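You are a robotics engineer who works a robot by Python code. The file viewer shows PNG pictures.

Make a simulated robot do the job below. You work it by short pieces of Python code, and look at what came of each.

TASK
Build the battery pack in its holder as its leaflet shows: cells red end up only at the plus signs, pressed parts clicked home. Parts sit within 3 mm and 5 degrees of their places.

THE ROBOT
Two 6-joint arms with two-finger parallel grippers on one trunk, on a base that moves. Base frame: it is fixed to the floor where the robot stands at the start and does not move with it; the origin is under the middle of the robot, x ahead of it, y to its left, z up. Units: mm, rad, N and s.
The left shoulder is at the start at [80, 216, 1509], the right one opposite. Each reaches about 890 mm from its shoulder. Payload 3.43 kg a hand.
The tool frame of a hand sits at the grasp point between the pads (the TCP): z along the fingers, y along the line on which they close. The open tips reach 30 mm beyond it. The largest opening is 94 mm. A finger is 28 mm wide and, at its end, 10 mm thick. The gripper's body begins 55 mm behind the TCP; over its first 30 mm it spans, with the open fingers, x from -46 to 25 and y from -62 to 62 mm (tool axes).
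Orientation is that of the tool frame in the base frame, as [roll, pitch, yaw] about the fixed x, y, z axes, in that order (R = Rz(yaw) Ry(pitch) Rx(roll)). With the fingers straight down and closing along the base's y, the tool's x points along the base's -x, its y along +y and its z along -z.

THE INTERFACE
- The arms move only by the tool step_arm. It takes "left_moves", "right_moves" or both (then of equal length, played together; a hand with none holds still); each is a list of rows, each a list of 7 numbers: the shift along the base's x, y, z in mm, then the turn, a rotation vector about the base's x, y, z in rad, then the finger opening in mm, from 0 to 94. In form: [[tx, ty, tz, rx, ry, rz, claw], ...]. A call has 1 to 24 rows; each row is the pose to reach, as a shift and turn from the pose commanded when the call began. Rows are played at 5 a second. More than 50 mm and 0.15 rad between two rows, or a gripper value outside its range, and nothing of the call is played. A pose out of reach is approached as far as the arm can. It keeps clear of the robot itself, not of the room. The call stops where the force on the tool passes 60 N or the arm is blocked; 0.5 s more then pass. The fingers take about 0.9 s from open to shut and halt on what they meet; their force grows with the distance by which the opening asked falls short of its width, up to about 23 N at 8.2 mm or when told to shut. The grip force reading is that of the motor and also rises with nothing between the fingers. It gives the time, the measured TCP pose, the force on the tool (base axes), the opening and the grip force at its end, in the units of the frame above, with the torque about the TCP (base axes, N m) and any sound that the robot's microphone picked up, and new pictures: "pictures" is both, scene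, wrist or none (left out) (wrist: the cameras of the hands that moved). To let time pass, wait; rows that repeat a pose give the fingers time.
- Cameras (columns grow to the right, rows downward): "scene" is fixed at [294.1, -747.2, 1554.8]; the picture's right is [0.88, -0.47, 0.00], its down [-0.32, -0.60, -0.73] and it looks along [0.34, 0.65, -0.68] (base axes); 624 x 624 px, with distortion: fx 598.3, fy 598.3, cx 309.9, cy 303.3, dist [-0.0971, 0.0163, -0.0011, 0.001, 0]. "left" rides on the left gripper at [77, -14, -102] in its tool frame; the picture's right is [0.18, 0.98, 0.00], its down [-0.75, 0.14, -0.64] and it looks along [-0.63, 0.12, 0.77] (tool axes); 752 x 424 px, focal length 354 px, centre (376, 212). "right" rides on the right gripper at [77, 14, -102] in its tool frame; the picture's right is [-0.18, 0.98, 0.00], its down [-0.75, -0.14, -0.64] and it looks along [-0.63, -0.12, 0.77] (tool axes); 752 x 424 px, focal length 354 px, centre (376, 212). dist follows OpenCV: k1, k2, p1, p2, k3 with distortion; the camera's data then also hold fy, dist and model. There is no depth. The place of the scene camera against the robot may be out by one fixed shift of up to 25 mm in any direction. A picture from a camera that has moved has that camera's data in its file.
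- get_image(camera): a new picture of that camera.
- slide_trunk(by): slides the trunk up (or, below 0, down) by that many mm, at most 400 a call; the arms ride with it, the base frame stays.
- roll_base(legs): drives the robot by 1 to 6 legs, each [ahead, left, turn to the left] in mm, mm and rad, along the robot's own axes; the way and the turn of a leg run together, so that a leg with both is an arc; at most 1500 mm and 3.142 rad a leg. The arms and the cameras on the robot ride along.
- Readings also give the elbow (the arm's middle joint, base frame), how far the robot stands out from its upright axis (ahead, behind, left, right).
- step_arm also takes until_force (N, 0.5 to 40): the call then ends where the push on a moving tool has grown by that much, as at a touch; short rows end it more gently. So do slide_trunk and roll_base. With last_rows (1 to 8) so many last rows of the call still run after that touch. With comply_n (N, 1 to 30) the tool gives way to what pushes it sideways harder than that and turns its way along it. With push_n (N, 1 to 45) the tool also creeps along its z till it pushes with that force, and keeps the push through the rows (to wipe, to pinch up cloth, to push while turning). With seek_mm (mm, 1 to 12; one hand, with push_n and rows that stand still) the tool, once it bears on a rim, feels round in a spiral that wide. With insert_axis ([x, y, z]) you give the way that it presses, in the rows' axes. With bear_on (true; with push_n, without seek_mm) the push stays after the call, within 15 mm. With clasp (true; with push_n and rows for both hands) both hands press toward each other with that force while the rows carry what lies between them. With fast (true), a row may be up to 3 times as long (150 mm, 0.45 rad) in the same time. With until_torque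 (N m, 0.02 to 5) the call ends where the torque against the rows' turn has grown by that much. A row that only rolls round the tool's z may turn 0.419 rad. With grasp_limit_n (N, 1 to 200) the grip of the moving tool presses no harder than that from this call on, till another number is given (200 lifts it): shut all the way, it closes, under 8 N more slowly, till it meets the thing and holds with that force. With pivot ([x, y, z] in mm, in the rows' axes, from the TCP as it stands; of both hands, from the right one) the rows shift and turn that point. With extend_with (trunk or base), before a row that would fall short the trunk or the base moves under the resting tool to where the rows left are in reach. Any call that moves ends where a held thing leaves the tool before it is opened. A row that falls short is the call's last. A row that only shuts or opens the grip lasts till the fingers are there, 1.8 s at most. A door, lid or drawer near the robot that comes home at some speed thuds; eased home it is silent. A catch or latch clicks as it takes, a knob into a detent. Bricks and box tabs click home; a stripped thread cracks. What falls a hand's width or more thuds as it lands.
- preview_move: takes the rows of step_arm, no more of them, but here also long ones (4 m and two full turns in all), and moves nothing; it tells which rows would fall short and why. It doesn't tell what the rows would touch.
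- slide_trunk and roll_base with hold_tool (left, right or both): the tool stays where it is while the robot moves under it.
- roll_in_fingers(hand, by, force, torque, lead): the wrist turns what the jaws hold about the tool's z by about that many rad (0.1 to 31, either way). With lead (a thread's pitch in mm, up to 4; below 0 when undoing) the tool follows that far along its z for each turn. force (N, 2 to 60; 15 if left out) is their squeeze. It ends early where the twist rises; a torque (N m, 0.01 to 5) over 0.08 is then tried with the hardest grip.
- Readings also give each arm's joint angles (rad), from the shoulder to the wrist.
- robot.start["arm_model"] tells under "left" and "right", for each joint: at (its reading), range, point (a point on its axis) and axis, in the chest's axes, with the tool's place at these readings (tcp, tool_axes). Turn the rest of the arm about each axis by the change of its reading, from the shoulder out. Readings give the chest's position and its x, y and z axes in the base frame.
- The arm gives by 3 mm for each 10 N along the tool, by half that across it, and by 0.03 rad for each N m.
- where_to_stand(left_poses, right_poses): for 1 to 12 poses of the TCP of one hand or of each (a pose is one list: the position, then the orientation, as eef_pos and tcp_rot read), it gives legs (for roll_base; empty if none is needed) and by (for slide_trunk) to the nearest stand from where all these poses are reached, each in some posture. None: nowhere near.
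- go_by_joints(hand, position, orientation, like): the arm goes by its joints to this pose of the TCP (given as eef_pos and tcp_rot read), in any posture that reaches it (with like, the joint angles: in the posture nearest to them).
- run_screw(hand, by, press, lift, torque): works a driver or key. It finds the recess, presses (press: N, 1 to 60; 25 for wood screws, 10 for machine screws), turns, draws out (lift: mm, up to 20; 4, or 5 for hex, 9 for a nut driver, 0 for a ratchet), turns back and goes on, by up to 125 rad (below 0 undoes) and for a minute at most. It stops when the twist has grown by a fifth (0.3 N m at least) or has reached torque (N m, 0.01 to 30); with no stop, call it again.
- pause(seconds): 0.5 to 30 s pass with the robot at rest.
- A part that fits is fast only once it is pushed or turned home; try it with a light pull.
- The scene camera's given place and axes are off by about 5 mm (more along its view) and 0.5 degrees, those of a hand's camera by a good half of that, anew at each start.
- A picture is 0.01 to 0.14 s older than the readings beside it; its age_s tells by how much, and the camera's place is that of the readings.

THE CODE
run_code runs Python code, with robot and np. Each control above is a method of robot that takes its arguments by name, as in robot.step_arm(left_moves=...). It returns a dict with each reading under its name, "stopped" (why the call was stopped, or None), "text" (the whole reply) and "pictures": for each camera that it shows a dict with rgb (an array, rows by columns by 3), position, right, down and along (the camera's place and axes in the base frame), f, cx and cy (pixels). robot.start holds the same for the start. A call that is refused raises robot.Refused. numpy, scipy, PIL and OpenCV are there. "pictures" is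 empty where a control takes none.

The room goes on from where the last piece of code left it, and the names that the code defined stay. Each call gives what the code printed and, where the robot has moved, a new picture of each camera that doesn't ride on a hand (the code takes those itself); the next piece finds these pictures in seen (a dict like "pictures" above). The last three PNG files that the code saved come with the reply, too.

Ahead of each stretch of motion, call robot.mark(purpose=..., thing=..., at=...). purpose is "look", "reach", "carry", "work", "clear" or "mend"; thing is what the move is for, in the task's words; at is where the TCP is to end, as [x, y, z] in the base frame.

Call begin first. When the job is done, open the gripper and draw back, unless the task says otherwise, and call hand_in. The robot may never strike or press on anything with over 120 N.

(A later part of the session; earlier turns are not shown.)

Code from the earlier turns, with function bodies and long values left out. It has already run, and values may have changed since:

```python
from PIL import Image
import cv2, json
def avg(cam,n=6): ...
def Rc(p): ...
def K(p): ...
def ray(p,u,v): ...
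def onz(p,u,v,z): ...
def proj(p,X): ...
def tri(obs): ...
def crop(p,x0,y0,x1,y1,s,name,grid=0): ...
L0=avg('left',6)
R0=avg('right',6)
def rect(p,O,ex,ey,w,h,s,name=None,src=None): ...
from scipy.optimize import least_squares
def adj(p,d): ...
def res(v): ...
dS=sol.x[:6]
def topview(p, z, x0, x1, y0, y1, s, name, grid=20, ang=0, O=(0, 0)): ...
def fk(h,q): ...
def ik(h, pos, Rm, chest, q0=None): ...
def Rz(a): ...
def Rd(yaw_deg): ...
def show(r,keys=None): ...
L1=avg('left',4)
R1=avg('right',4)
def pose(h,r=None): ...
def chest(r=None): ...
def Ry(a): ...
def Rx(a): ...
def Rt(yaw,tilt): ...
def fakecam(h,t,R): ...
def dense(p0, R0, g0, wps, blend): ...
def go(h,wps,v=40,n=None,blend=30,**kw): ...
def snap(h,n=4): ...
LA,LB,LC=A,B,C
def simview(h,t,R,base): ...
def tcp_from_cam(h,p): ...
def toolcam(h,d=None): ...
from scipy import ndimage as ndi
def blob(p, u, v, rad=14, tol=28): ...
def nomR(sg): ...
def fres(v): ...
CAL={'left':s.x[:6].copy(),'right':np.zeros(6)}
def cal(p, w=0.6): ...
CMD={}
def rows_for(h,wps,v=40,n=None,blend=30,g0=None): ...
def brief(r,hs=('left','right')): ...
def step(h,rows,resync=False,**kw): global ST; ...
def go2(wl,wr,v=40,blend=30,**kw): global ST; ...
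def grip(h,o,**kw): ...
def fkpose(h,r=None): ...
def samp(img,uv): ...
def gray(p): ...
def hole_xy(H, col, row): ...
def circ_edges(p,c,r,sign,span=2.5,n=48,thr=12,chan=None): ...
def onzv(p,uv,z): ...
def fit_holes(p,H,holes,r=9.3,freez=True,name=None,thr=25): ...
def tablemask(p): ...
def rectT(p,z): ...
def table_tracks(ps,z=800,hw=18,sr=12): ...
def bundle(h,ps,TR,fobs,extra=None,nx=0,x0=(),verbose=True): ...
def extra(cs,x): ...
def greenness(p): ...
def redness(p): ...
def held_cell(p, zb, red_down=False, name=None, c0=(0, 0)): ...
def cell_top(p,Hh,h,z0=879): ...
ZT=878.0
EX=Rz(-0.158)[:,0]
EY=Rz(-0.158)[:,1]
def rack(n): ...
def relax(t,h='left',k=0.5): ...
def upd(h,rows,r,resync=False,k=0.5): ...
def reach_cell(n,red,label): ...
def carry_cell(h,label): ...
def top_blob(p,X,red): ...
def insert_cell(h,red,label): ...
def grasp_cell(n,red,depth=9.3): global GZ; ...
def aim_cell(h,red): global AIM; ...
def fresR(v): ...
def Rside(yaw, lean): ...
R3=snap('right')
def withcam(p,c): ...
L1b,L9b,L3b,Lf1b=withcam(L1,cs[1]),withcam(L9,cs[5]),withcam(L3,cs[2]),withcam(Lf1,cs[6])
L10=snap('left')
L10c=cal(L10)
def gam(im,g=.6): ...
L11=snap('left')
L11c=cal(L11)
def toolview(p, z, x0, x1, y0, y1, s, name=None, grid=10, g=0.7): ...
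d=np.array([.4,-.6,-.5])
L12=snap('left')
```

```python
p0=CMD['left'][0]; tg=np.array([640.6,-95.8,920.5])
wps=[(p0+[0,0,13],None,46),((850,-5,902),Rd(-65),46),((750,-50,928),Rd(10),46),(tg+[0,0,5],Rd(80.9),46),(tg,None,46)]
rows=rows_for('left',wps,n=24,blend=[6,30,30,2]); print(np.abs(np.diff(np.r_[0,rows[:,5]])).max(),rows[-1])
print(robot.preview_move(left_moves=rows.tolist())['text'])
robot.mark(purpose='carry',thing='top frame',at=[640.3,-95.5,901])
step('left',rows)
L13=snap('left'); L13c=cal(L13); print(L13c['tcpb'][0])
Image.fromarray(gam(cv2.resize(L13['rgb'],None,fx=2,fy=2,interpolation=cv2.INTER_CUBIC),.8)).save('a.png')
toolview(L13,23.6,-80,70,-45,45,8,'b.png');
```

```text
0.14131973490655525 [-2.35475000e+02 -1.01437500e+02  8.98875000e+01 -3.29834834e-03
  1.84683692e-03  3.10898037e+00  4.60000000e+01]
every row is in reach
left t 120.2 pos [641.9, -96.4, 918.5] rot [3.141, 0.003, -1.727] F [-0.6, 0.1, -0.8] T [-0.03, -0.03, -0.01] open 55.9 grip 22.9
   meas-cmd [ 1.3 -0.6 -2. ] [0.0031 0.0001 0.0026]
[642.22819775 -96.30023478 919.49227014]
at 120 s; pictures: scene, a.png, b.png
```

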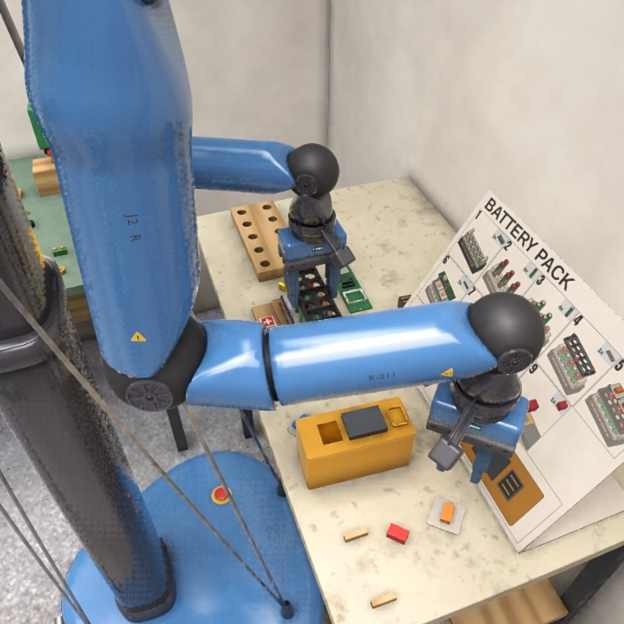

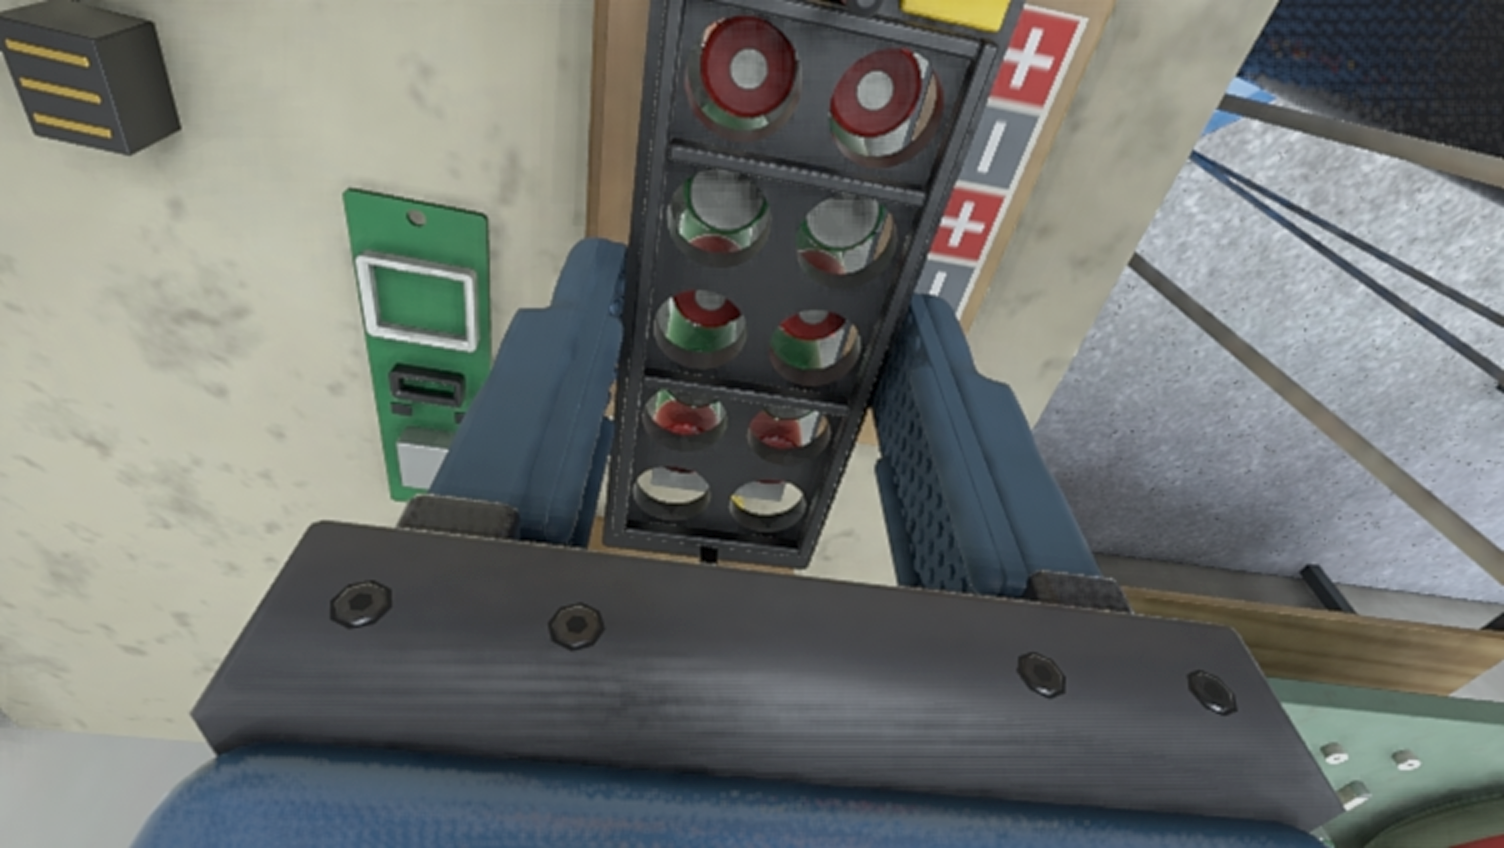

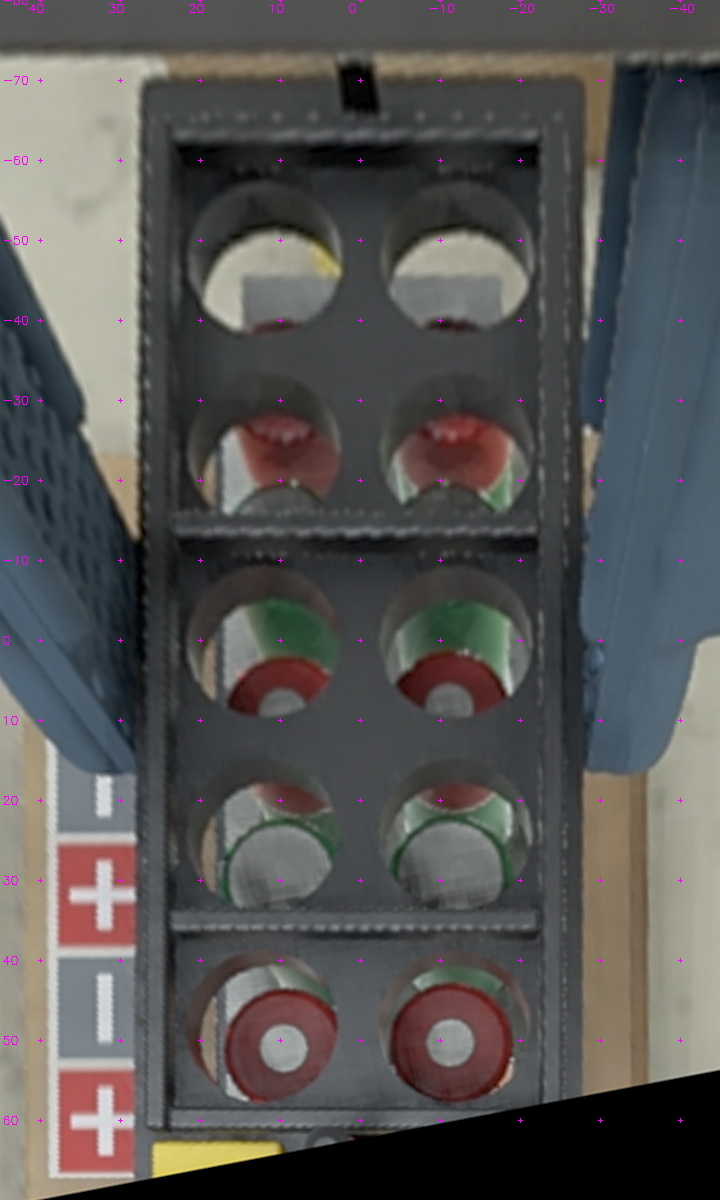

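```python
def intool(p):
    c=dict(p); c.update(toolcam(p['hand'],CAL[p['hand']])); return c
# frame holes in the tool frame (from the picture over the plain table)
c12=intool(L12); g=gray(L12)
def fit_grid(c,x0,y0,z0,yaw,cols,r,sign,chan=None,thr=4,spans=(2,1)):
    v=np.array([x0,y0,z0,yaw,r],float)
    def ctr(v,k): return v[:3]+Rz(v[3])@np.array([k[0]*24,k[1]*12,0])
    for span in spans:
        E=[circ_edges(c,ctr(v,k),v[4],sign,span,thr=thr,chan=chan) for k in cols]
        f=lambda v: np.concatenate([np.linalg.norm((onzv(c,e,v[2])-ctr(v,k))[:,:2],axis=1)-v[4] for e,k in zip(E,cols) if len(e)])
        s=least_squares(f,v,loss='cauchy',f_scale=.1); v=s.x
    print('grid',v[:3].round(2),'yaw',np.degrees(v[3]).round(2),'r',v[4].round(2),len(s.fun),(abs(s.fun)<.25).sum()); return v
im=L12['rgbf']; yel=(im[...,1]-im[...,2])/(im.sum(2)+10)*1000
fv=fit_grid(c12,.5,0,23.6,0,[(i,j) for i in (-2,-1,0,1,2) for j in (-1,1)],9.3,-1,chan=yel)
c13=intool(L13); zc=919.3-ZT
for u in [(374,34),(437,45)]:
    b,a=blob(L13,*u,tol=35); print(b,a,[onz(c13,*b,z).round(2) for z in (zc-1,zc,zc+1)])
toolview(L13,zc,-80,70,-45,45,8,'b.png');
```

```text
grid [ 0.49  0.19 23.82] yaw 0.26 r 9.32 472 285
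[373.16074286  34.14913977] 234.3125 [array([ 46.45, -10.8 ,  40.3 ]), array([ 46.22, -10.76,  41.3 ]), array([ 45.99, -10.72,  42.3 ])]
[436.64115715  45.02631403] 233.0625 [array([47.21, 13.  , 40.3 ]), array([46.99, 13.21, 41.3 ]), array([46.77, 13.42, 42.3 ])]
at 120 s; pictures: b.png
```

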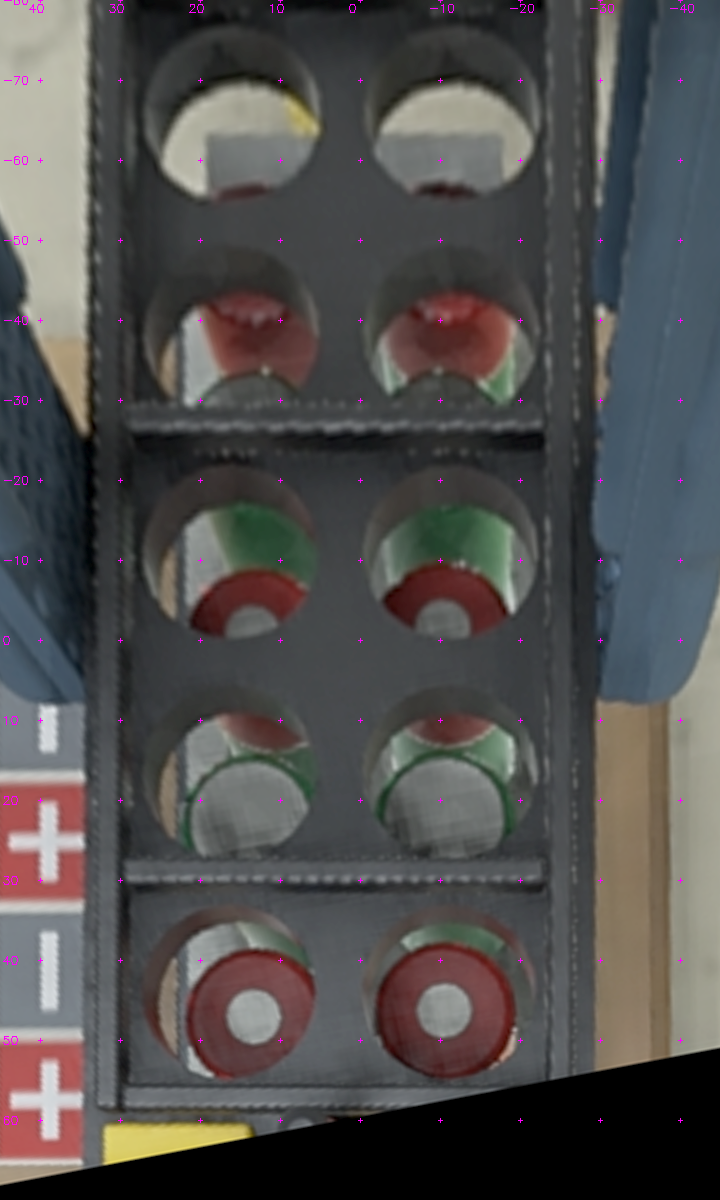

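```python
R=CMD['left'][1]; d=R@np.array([-1.9,1.4,0]); w=np.radians(.55); print(d)
robot.mark(purpose='work',thing='top frame',at=[640.3,-95.5,901])
r=step('left',[[d[0],d[1],z,0,0,w,46] for z in (-3,-7,-10,-13,-16,-18,-20)],until_force=6)
L14=snap('left'); print(cal(L14)['tcpb'][0]); toolview(L14,23.8,-80,70,-45,45,8,'b.png');
```

```text
[-1.08462799  2.09608479  0.00326586]
left t 122.5 pos [639.6, -93.9, 901.3] rot [3.141, -0.001, -1.721] F [1.4, 0.4, 0.7] T [0.06, -0.01, 0.03] open 55.9 grip 23.1
  stopped: stopped in row 7 (left hand): the force on the tool changed by as much as was asked; the commanded pose now lies on the row's line, as far along as the tool got {'stopped in row 7 (left hand)': "the force on the tool changed by as much as was asked; the commanded pose now lies on the row's line, as far along as the tool got"}
   meas-cmd [-0.6  0.1  1.8] [-0.0024  0.0007 -0.0023]
[639.90588809 -94.54546707 902.03715323]
at 122 s; pictures: scene, b.png
```

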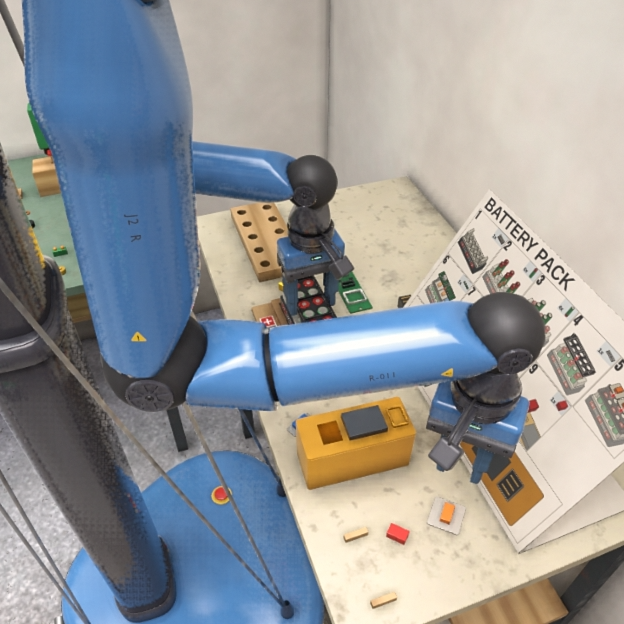

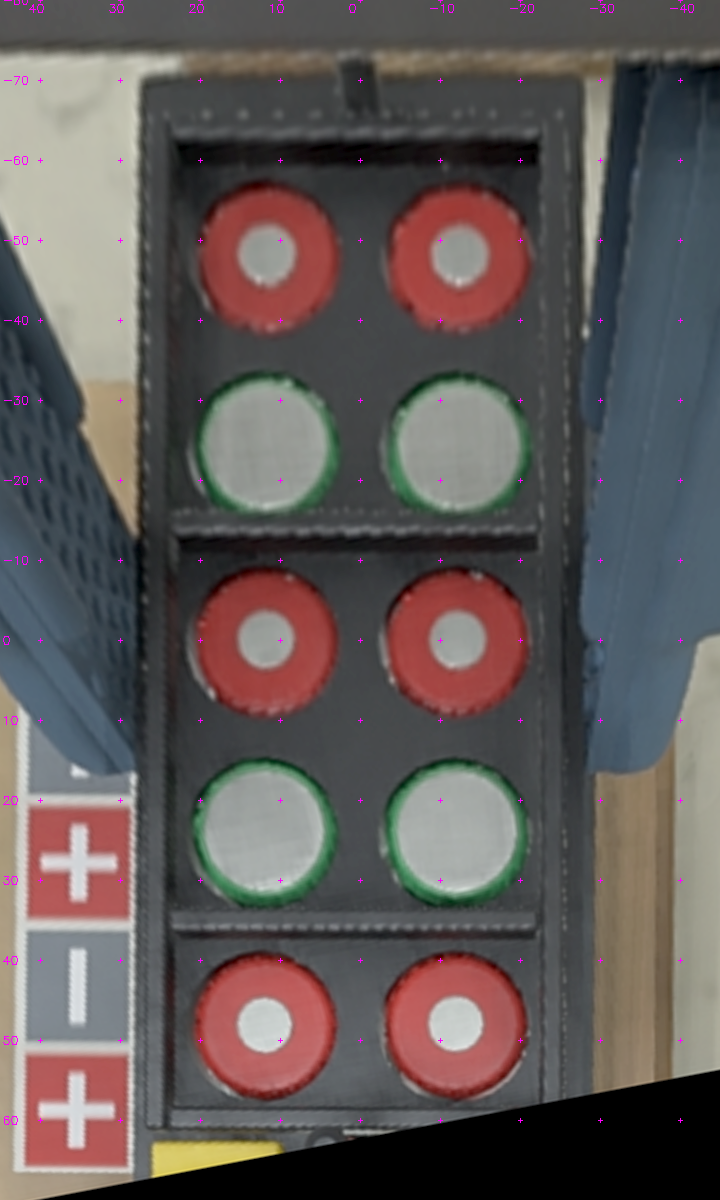

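```python
r=step('left',[[0,0,0,0,0,0,46]]*5,resync=True,push_n=25)
print(r['text'])
L15=snap('left'); print(cal(L15)['tcpb'][0]); toolview(L15,23.8,-80,70,-45,45,8,'b.png');
```

```text
left t 123.8 pos [639.6, -94.0, 901.0] rot [-3.14, -0.001, -1.721] F [-2.3, 3.2, 23.0] T [0.09, 0.13, -0.02] open 55.9 grip 22.4
  stopped: None {'left_mean force': [-0.79, 3.14, 20.38], 'right_mean force': [-0.28, -0.15, 0.09]}
   meas-cmd [ 0.  -0.1 -0.3] [-0.0003 -0.0022  0.    ]
time_s: 123.8
left_eef_pos: [639.6, -94.0, 901.0]
left_tcp_rot: [-3.14, -0.001, -1.721]
left_ft_force: [-2.3, 3.2, 23.0]
left_mean force: [-0.79, 3.14, 20.38]
left_ft_torque: [0.09, 0.13, -0.02]
left_opening: 55.9
left_gripper_force: 22.4
left_joint angles: [-0.538, -0.3, 0.0, 1.845, 0.0, -1.545, 2.126]
left_elbow: [400.8, 109.9, 1154.8]
right_eef_pos: [635.4, -477.6, 951.5]
right_tcp_rot: [-3.14, 0.005, -2.498]
right_ft_force: [0.6, 0.9, -0.2]
right_mean force: [-0.28, -0.15, 0.09]
right_ft_torque: [0.02, -0.01, -0.01]
right_opening: 30.0
right_gripper_force: 0.1
right_joint angles: [0.264, -0.215, 0.0, 1.932, 0.005, -1.714, -1.075]
right_elbow: [347.4, -344.8, 1146.0]
left joints allow a turn about the tool's z of: [5.061, -0.873]
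trunk travel left (down, up): [-840.0, 0.0]
robot x, y, heading: [340.9, -137.8, -0.167]
stands out: [400.0, 380.0, 353.0, 373.0]
chest position: [338.7, -134.2, 1508.6]
chest axes: [[0.9861, -0.1661, 0.0014], [0.1661, 0.9861, -0.0001], [-0.0013, 0.0003, 1.0]]
[639.90414801 -94.65645843 901.72707573]
at 124 s; pictures: scene, b.png
```

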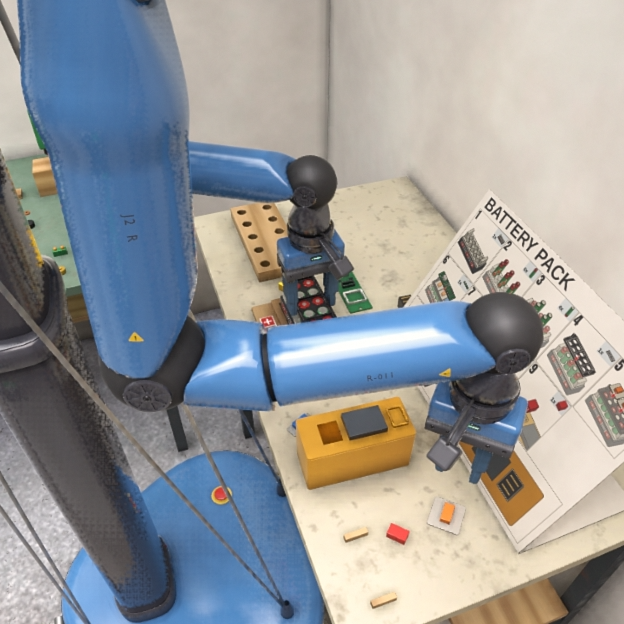

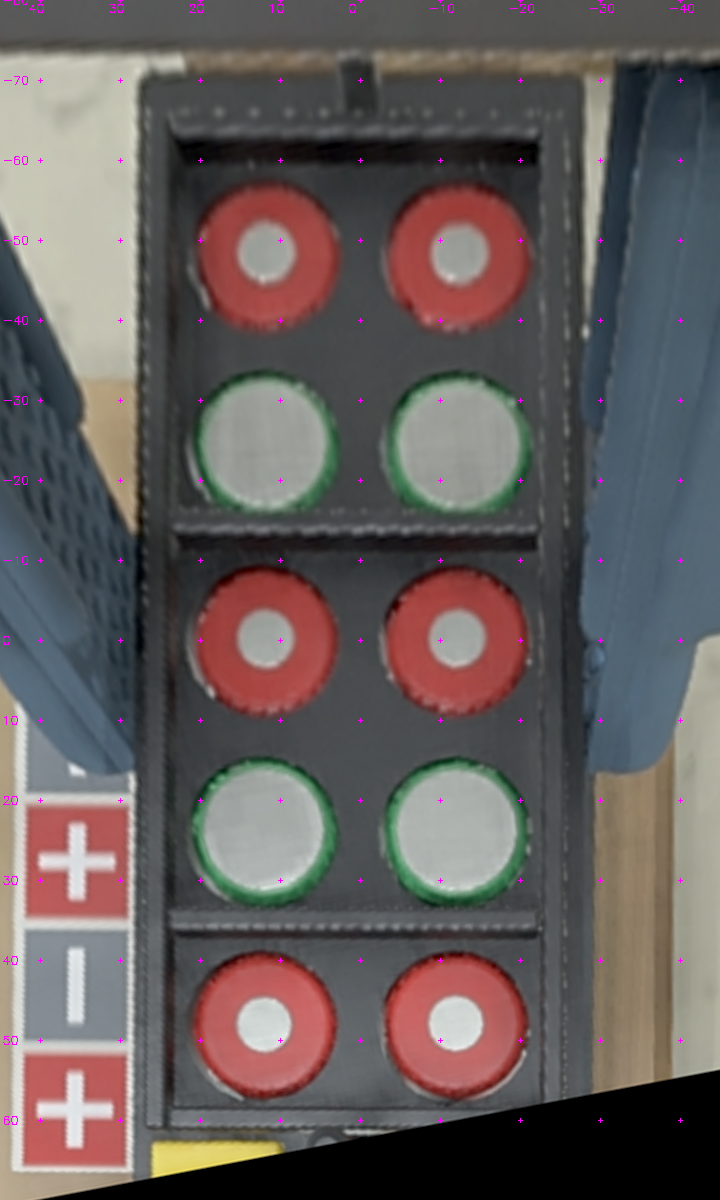

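```python
ST=robot.pause(seconds=0.5); brief(ST,('left',))
```

```text
left t 124.3 pos [639.6, -94.0, 901.0] rot [-3.14, -0.001, -1.721] F [-0.4, 3.5, 22.2] T [0.12, 0.1, -0.03] open 55.9 grip 23.3
  stopped: None {'left_mean force': [-1.17, 4.03, 22.58], 'right_mean force': [0.43, 0.2, 0.22]}
at 124 s; pictures: scene
```

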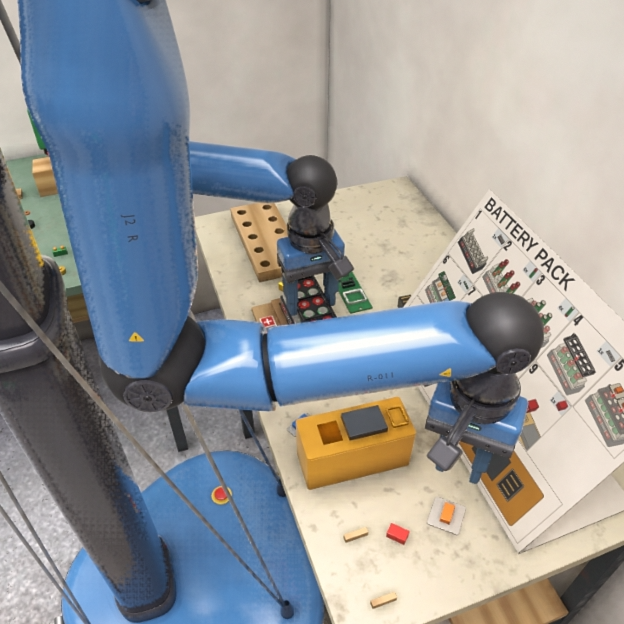

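```python
r=step('left',[[0,0,0,0,0,0,46]]*4,resync=True,push_n=36)
L16=snap('left'); print(cal(L16)['tcpb'][0])
for L in (L14,L15,L16):
    c=intool(L); print([onz(c,*blob(L,*proj(c,[x,y,23.8])[0],tol=35)[0],23.8)[:2].round(2) for x in (-48,0,48) for y in (-12,12)])
```

```text
left t 125.4 pos [639.0, -95.4, 894.9] rot [-3.138, 0.0, -1.723] F [-1.9, 4.2, 27.7] T [0.14, 0.11, -0.05] open 55.6 grip 23.3
  stopped: None {'left_mean force': [-1.58, 3.61, 27.37], 'right_mean force': [-0.26, -0.22, -0.15]}
   meas-cmd [-0.6 -1.4 -6.1] [ 0.0007 -0.0021 -0.002 ]
[639.44538693 -95.16012225 895.36634854]
[array([-48.05, -12.43]), array([-48.08,  11.63]), array([  0.06, -12.18]), array([ 0.03, 11.78]), array([ 48.03, -11.94]), array([48.17, 11.96])]
[array([-48.29, -12.44]), array([-48.34,  11.73]), array([ -0.1 , -12.09]), array([-0.05, 11.82]), array([ 47.97, -11.94]), array([48.1 , 11.99])]
[array([-51.42, -11.96]), array([-51.73,  12.7 ]), array([ -0.24, -12.  ]), array([-0.41, 11.99]), array([ 46.08, -11.95]), array([46.25, 13.08])]
at 125 s; pictures: scene
```

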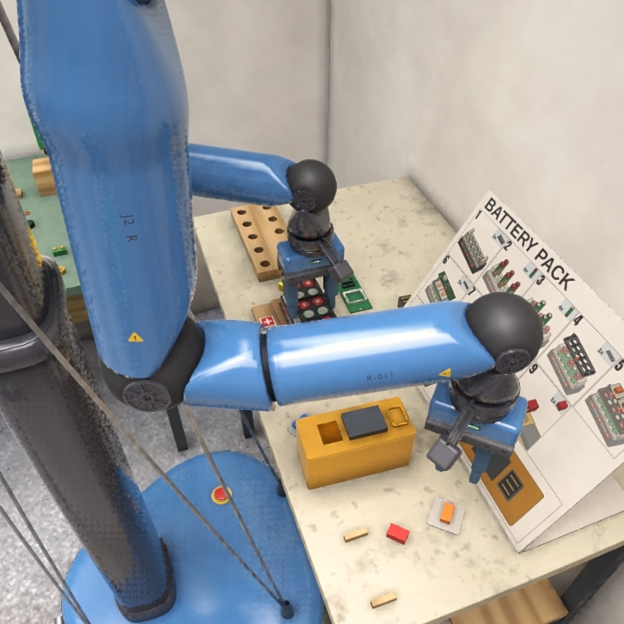

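```python
def ztop(L):
    c=intool(L); out=[]
    return out
toolview(L16,17.7,-80,70,-45,45,6,'a.png')
r=step('left',[[0,0,z,0,0,0,46] for z in (4,7.5,9.5,9.5,9.5)],resync=True)
L17=snap('left'); print(cal(L17)['tcpb'][0]); toolview(L17,17.7,-80,70,-45,45,6,'b.png');
```

```text
left t 126.5 pos [639.3, -95.3, 894.9] rot [-3.138, 0.0, -1.722] F [0.8, 1.2, 2.7] T [-0.01, -0.02, -0.03] open 55.5 grip 22.8
  stopped: None {'left_mean force': [-0.05, 0.2, 2.88], 'right_mean force': [0.41, -0.3, 0.28]}
   meas-cmd [ 0.3  0.1 -9.5] [-0.     0.     0.001]
[639.77907146 -95.06197714 895.36571883]
at 127 s; pictures: scene, a.png, b.png
```

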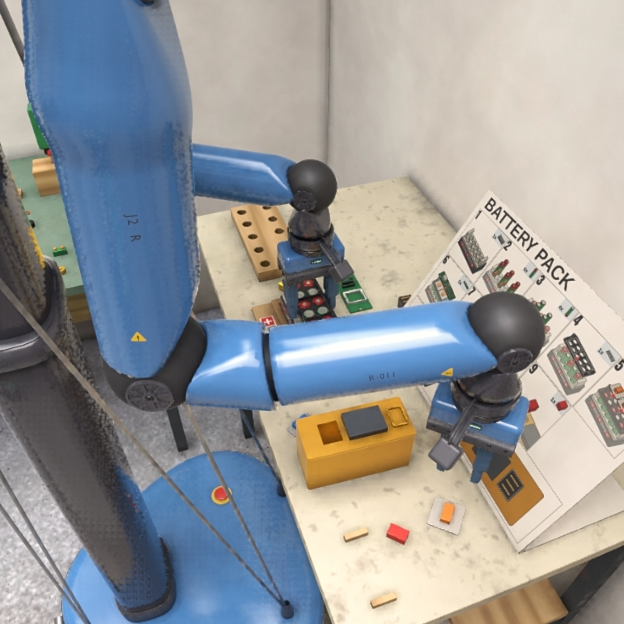

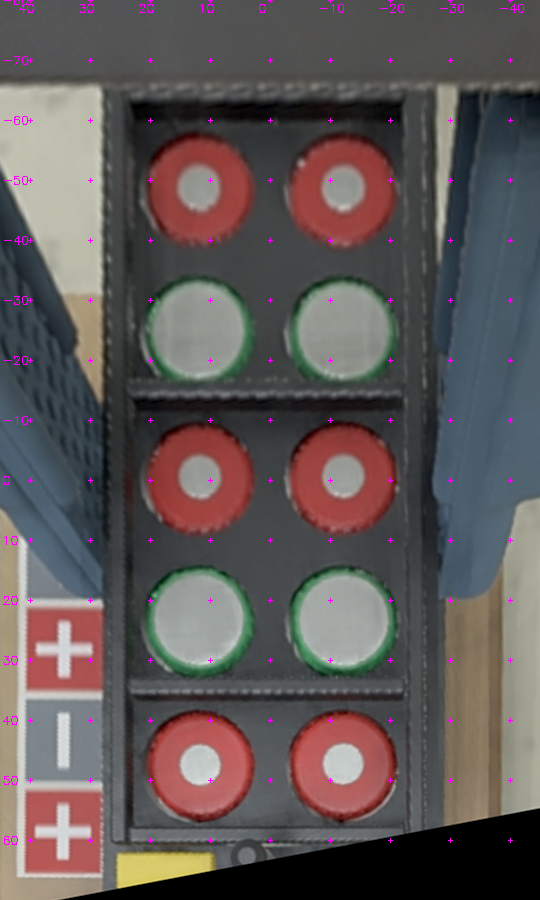

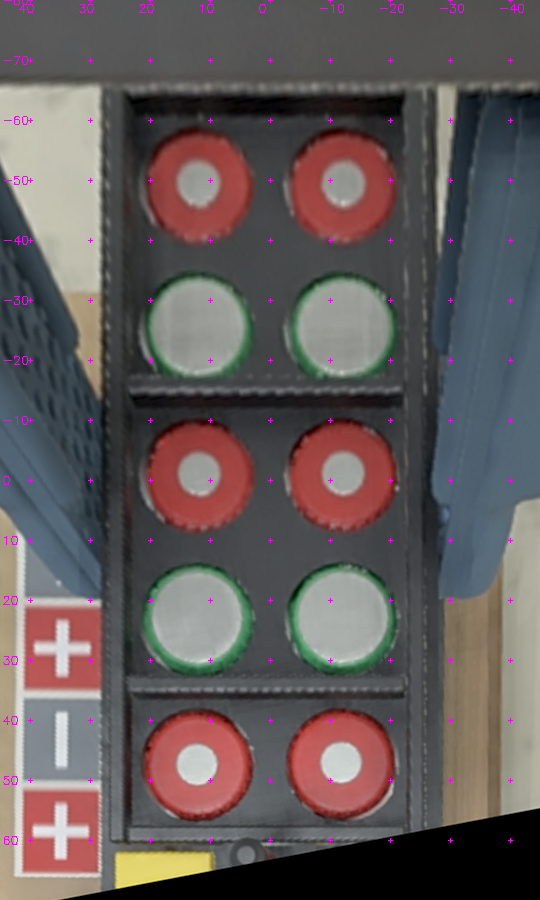

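```python
r=step('left',[[0,0,z,0,0,0,46] for z in (1.6,3.1,3.1,3.1,3.1)],resync=True)
L18=snap('left'); print(cal(L18)['tcpb'][0]); toolview(L18,17.7,-80,70,-45,45,6,'b.png');
```

```text
left t 127.6 pos [640.1, -94.8, 897.4] rot [-3.14, 0.0, -1.722] F [0.6, -0.4, 0.1] T [0.0, 0.01, -0.04] open 55.5 grip 22.7
  stopped: None {'left_mean force': [0.07, 0.04, -0.39], 'right_mean force': [-0.13, 0.06, 0.24]}
   meas-cmd [ 0.8  0.5 -0.6] [ 0.0003  0.002  -0.    ]
[640.16622796 -94.82487455 897.53074325]
at 128 s; pictures: scene, b.png
```

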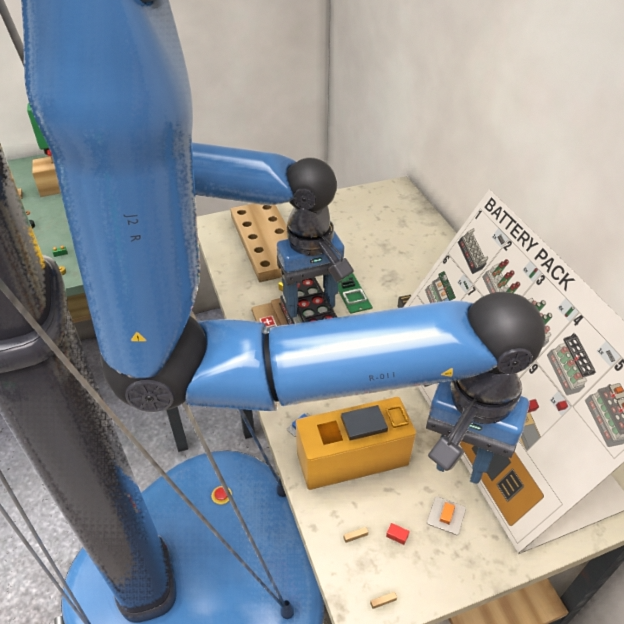

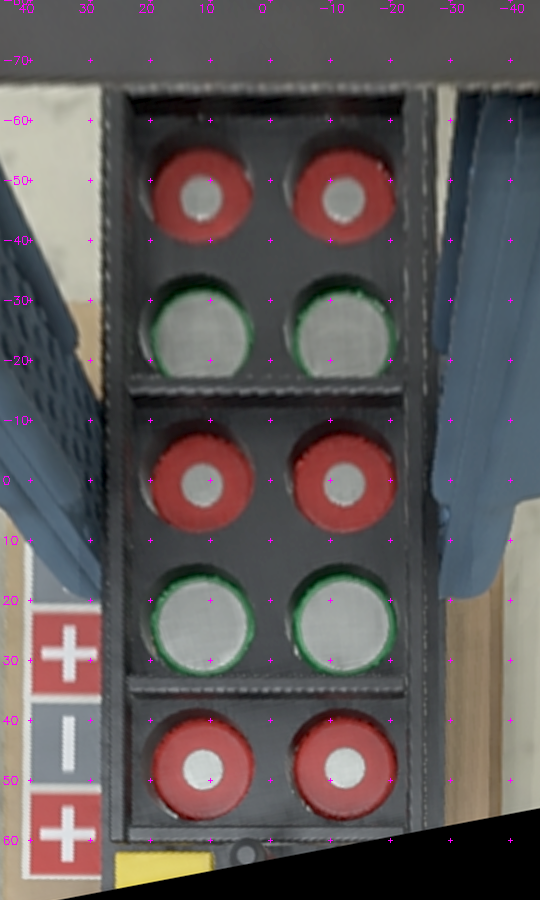

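```python
robot.mark(purpose='work',thing='top frame',at=[640.1,-94.9,910.5])
r=step('left',[[0,0,-2.7,0,0,0,46],[0,0,-2.7,0,0,0,64],[0,0,-2.7,0,0,0,64],[0,0,-2.7,0,0,0,64],[0,0,8,0,0,0,64],[0,0,17.5,0,0,0,64],[0,0,18,0,0,0,43],[0,0,18,0,0,0,43],[0,0,17.5,0,0,0,43]])
L19=snap('left'); t=cal(L19)['tcpb'][0]; print(t); toolview(L19,t[2]-ZT,-80,70,-45,45,7,'b.png');
```

```text
left t 130.7 pos [641.1, -94.4, 915.9] rot [-3.14, -0.002, -1.722] F [-0.2, 0.6, 0.3] T [0.04, 0.02, -0.03] open 42.8 grip 0.0
   meas-cmd [1.  0.4 1. ] [-0.002   0.0003 -0.    ]
[641.38275292 -94.90533138 915.79946304]
at 131 s; pictures: scene, b.png
```

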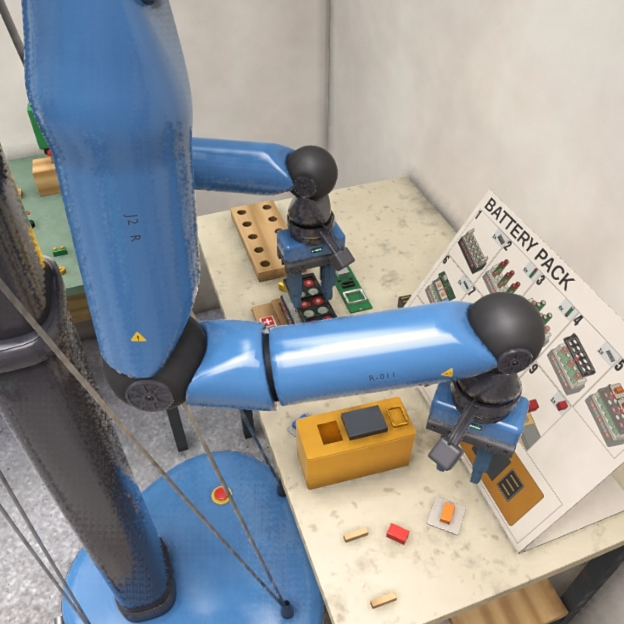

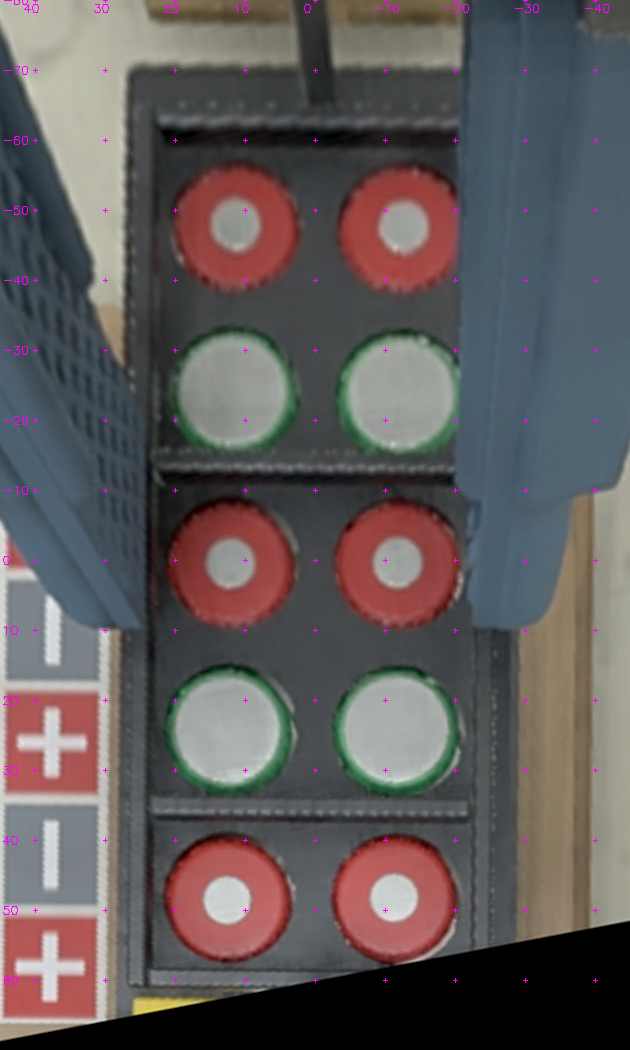

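```python
r=step('left',[[0,0,-3.5,0,0,0,43]]*8,resync=True,push_n=42)
L20=snap('left'); t=cal(L20)['tcpb'][0]; print(t); toolview(L20,t[2]-ZT,-80,70,-45,45,7,'b.png');
```

```text
left t 132.5 pos [641.5, -94.6, 912.5] rot [-3.138, 0.005, -1.72] F [0.3, 5.6, 39.6] T [0.3, 0.22, -0.02] open 42.8 grip 0.1
  stopped: None {'left_mean force': [-0.91, 5.5, 38.28], 'right_mean force': [0.1, 0.09, -0.3]}
   meas-cmd [0.9 0.  0.6] [ 0.0056 -0.0029  0.002 ]
[641.35929775 -95.08848903 912.59508444]
at 133 s; pictures: scene, b.png
```

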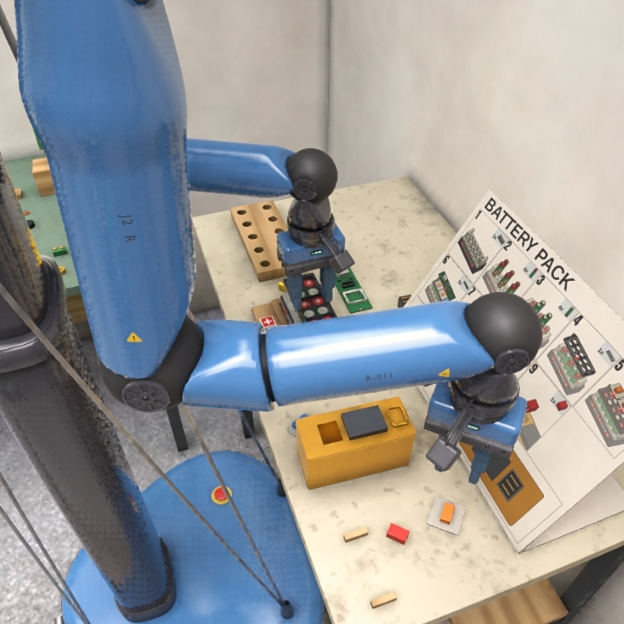

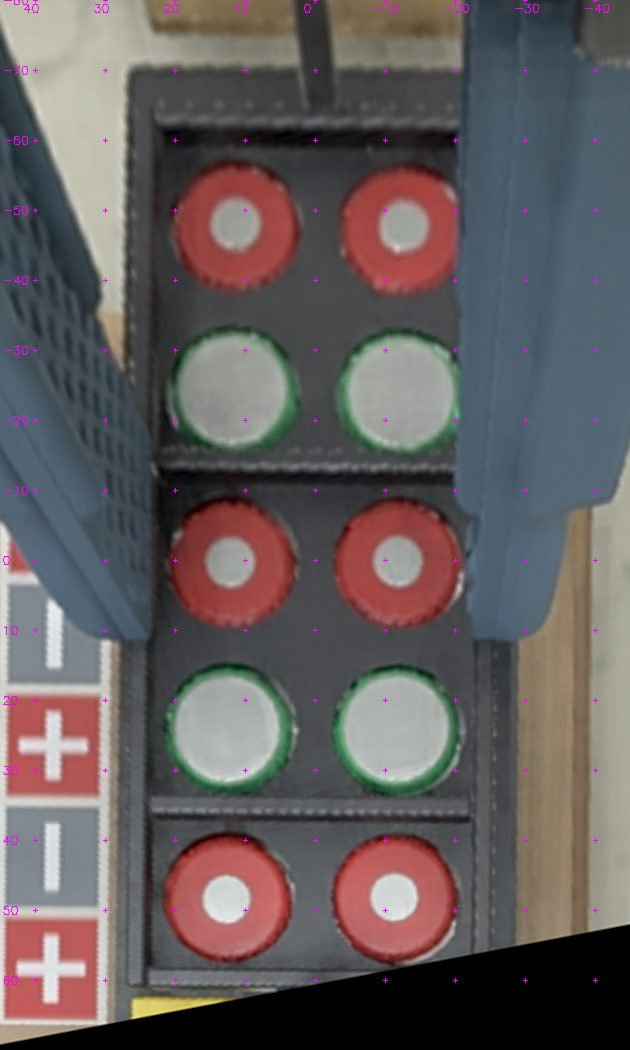

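```python
RP=[R0,R1,R3]
def tablemask(p):
    im=cv2.GaussianBlur(p['rgbf'],(0,0),1.5); s=im.sum(2)+1e-6; r,g,b=[im[...,i]/s for i in range(3)]
    m=(g-b>0.014)&(abs(r-g)<0.014)&(s>230)
    return ndi.binary_erosion(ndi.binary_closing(m,iterations=1),iterations=3)
TRr=table_tracks([cal(p) for p in RP],hw=14); print(len(TRr),np.bincount([j for t in TRr for j in t]))
R3c=cal(R3); R1c=cal(R1)
topview(R3c,801,-35,35,-35,35,12,'a.png',10,np.radians(37),(642,-478))
crop(R3,320,15,430,115,9,'b.png',10)
nt=lambda X:np.array([X@EX,X@EY,X[2]]).round(1)
print('table back edge',[nt(onz(L1b,*u,800)) for u in [(250,234),(485,262.5),(5,203)]],[nt(onz(L9b,*u,800)) for u in [(545,214),(685,5)]])
print('leaflet base',[nt(onz(L1b,*u,801)) for u in [(159,176),(118,2),(77,158)]],[nt(onz(L9b,*u,801)) for u in [(434,264),(280,241)]])
print('leaflet corners',nt(LA),nt(LC))
crop(L1,0,0,200,230,5,'c.png',20)
```

```text
16 [ 8 16  8]
table back edge [array([1036.8,   63.1,  800. ]), array([1035.2,  386.9,  800. ]), array([1036.1, -225.9,  800. ])] [array([1039.2,   52.3,  800. ]), array([1036.4,  224.6,  800. ])]
leaflet base [array([961.3, -34.5, 801. ]), array([785.5, -32.4, 801. ]), array([ 952.2, -117.7,  801. ])] [array([960.5, -33.7, 801. ]), array([802.7, -34.1, 801. ])]
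leaflet corners [773.5 -31.  802. ] [ 924.4  -30.7 1064.1]
at 133 s; pictures: a.png, b.png, c.png
```

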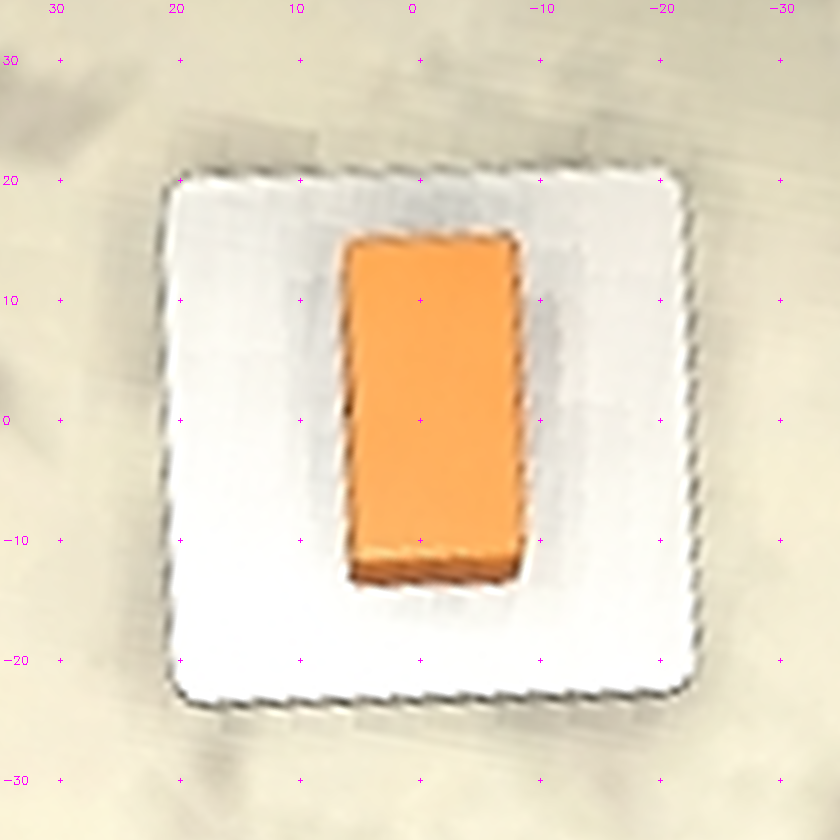

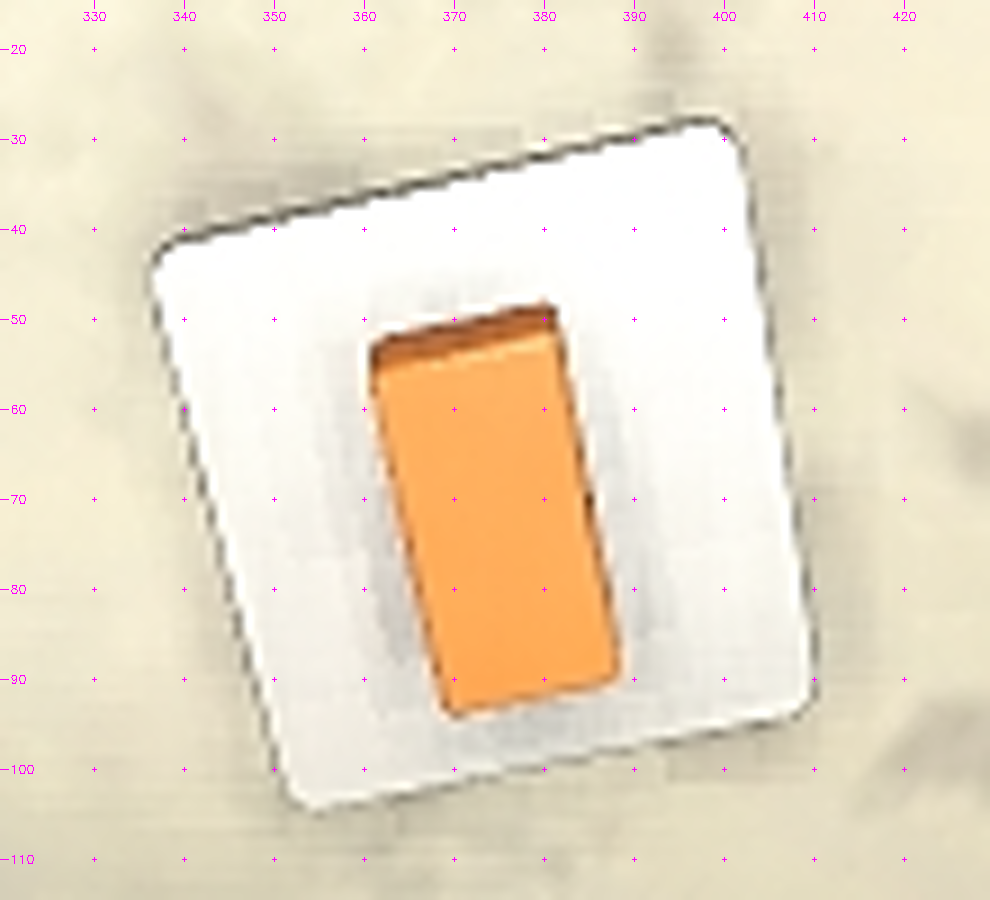

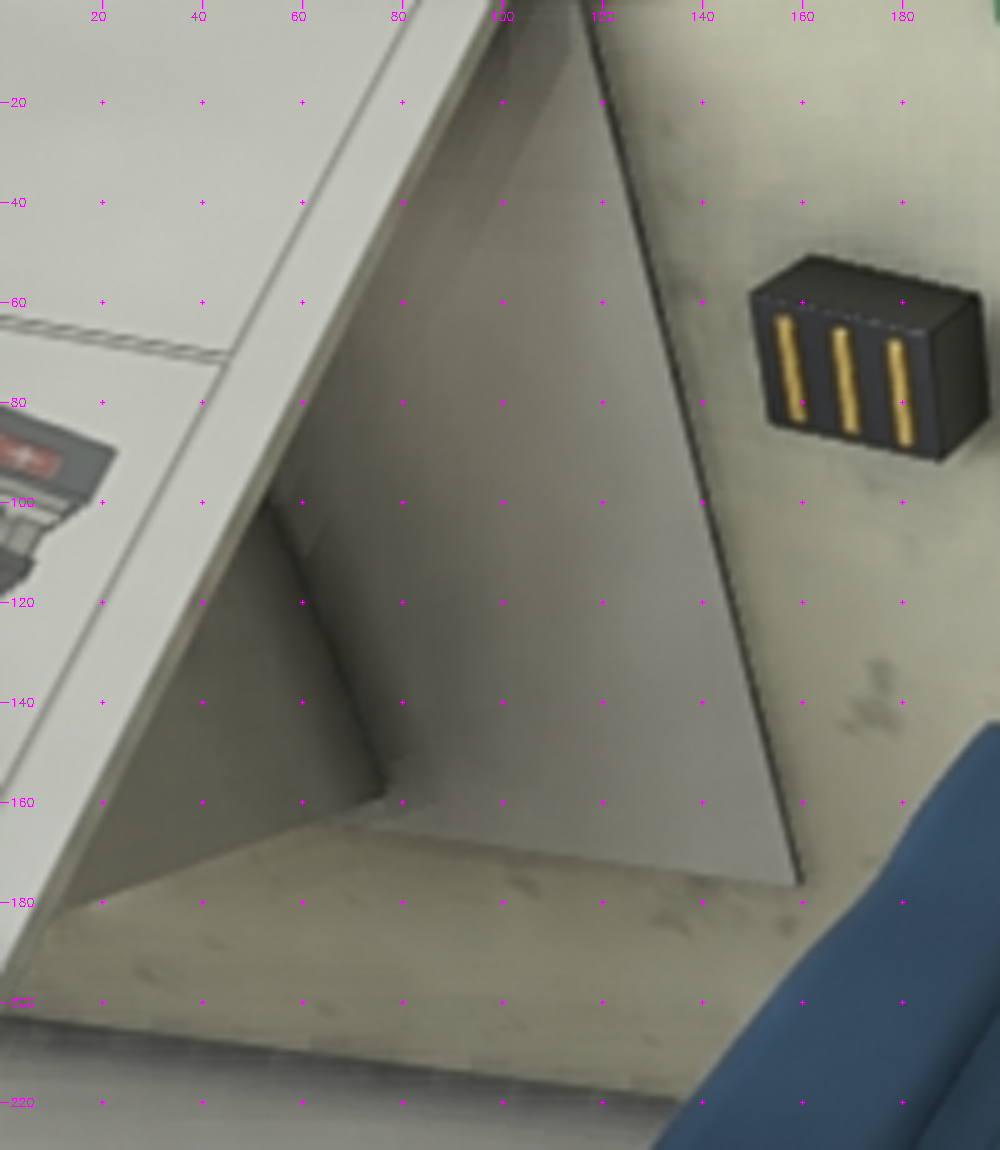

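```python
print('wall foot',[nt(onz(L1b,*u,0)) for u in [(611,121),(750,241)]],[nt(onz(L3b,*u,0)) for u in [(604,181),(750,312)]],[nt(onz(cal(L0),*u,0)) for u in [(416,171),(476,189)]])
Sx=avg('scene',6); crop(Sx,260,135,380,330,6,'a.png',10)
Sxc=adj(Sx,dS); t,R=pose('left')
im=cv2.resize(Sx['rgb'][135:330,260:380],None,fx=6,fy=6,interpolation=cv2.INTER_CUBIC)
def box(x0,x1,y0,y1,z0,z1,col):
    Cn=np.array([[x,y,z] for x in (x0,x1) for y in (y0,y1) for z in (z0,z1)]); q=((proj(Sxc,Cn@R.T+t)-[260,135]+.5)*6).astype(int)
    for i in range(8):
        for j in (1,2,4):
            if not i&j: cv2.line(im,tuple(q[i]),tuple(q[i|j]),col,1)
box(-46,25,-50,50,-110,-55,(255,0,0)); box(65,105,-36,8,-130,-95,(0,255,0)); box(-14,14,-31,31,0,30,(255,255,0))
c=((proj(Sxc,t+R@[0,0,-205])[0]-[260,135]+.5)*6).astype(int); dd=(t+R@[0,0,-205]-Sxc['position'])@Sxc['along']; cv2.circle(im,tuple(c),int(40*598/dd*6),(255,0,255),1)
Image.fromarray(im).save('a.png')
```

```text
wall foot [array([1078.9, 1067.7,    0. ]), array([1494.4, 2034.8,    0. ])] [array([1125. , 1161.6,    0. ]), array([1742.7, 2414.4,    0. ])] [array([1041.2,  717.1,    0. ]), array([1039.1,  976.4,    0. ])]
at 133 s; pictures: a.png
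```

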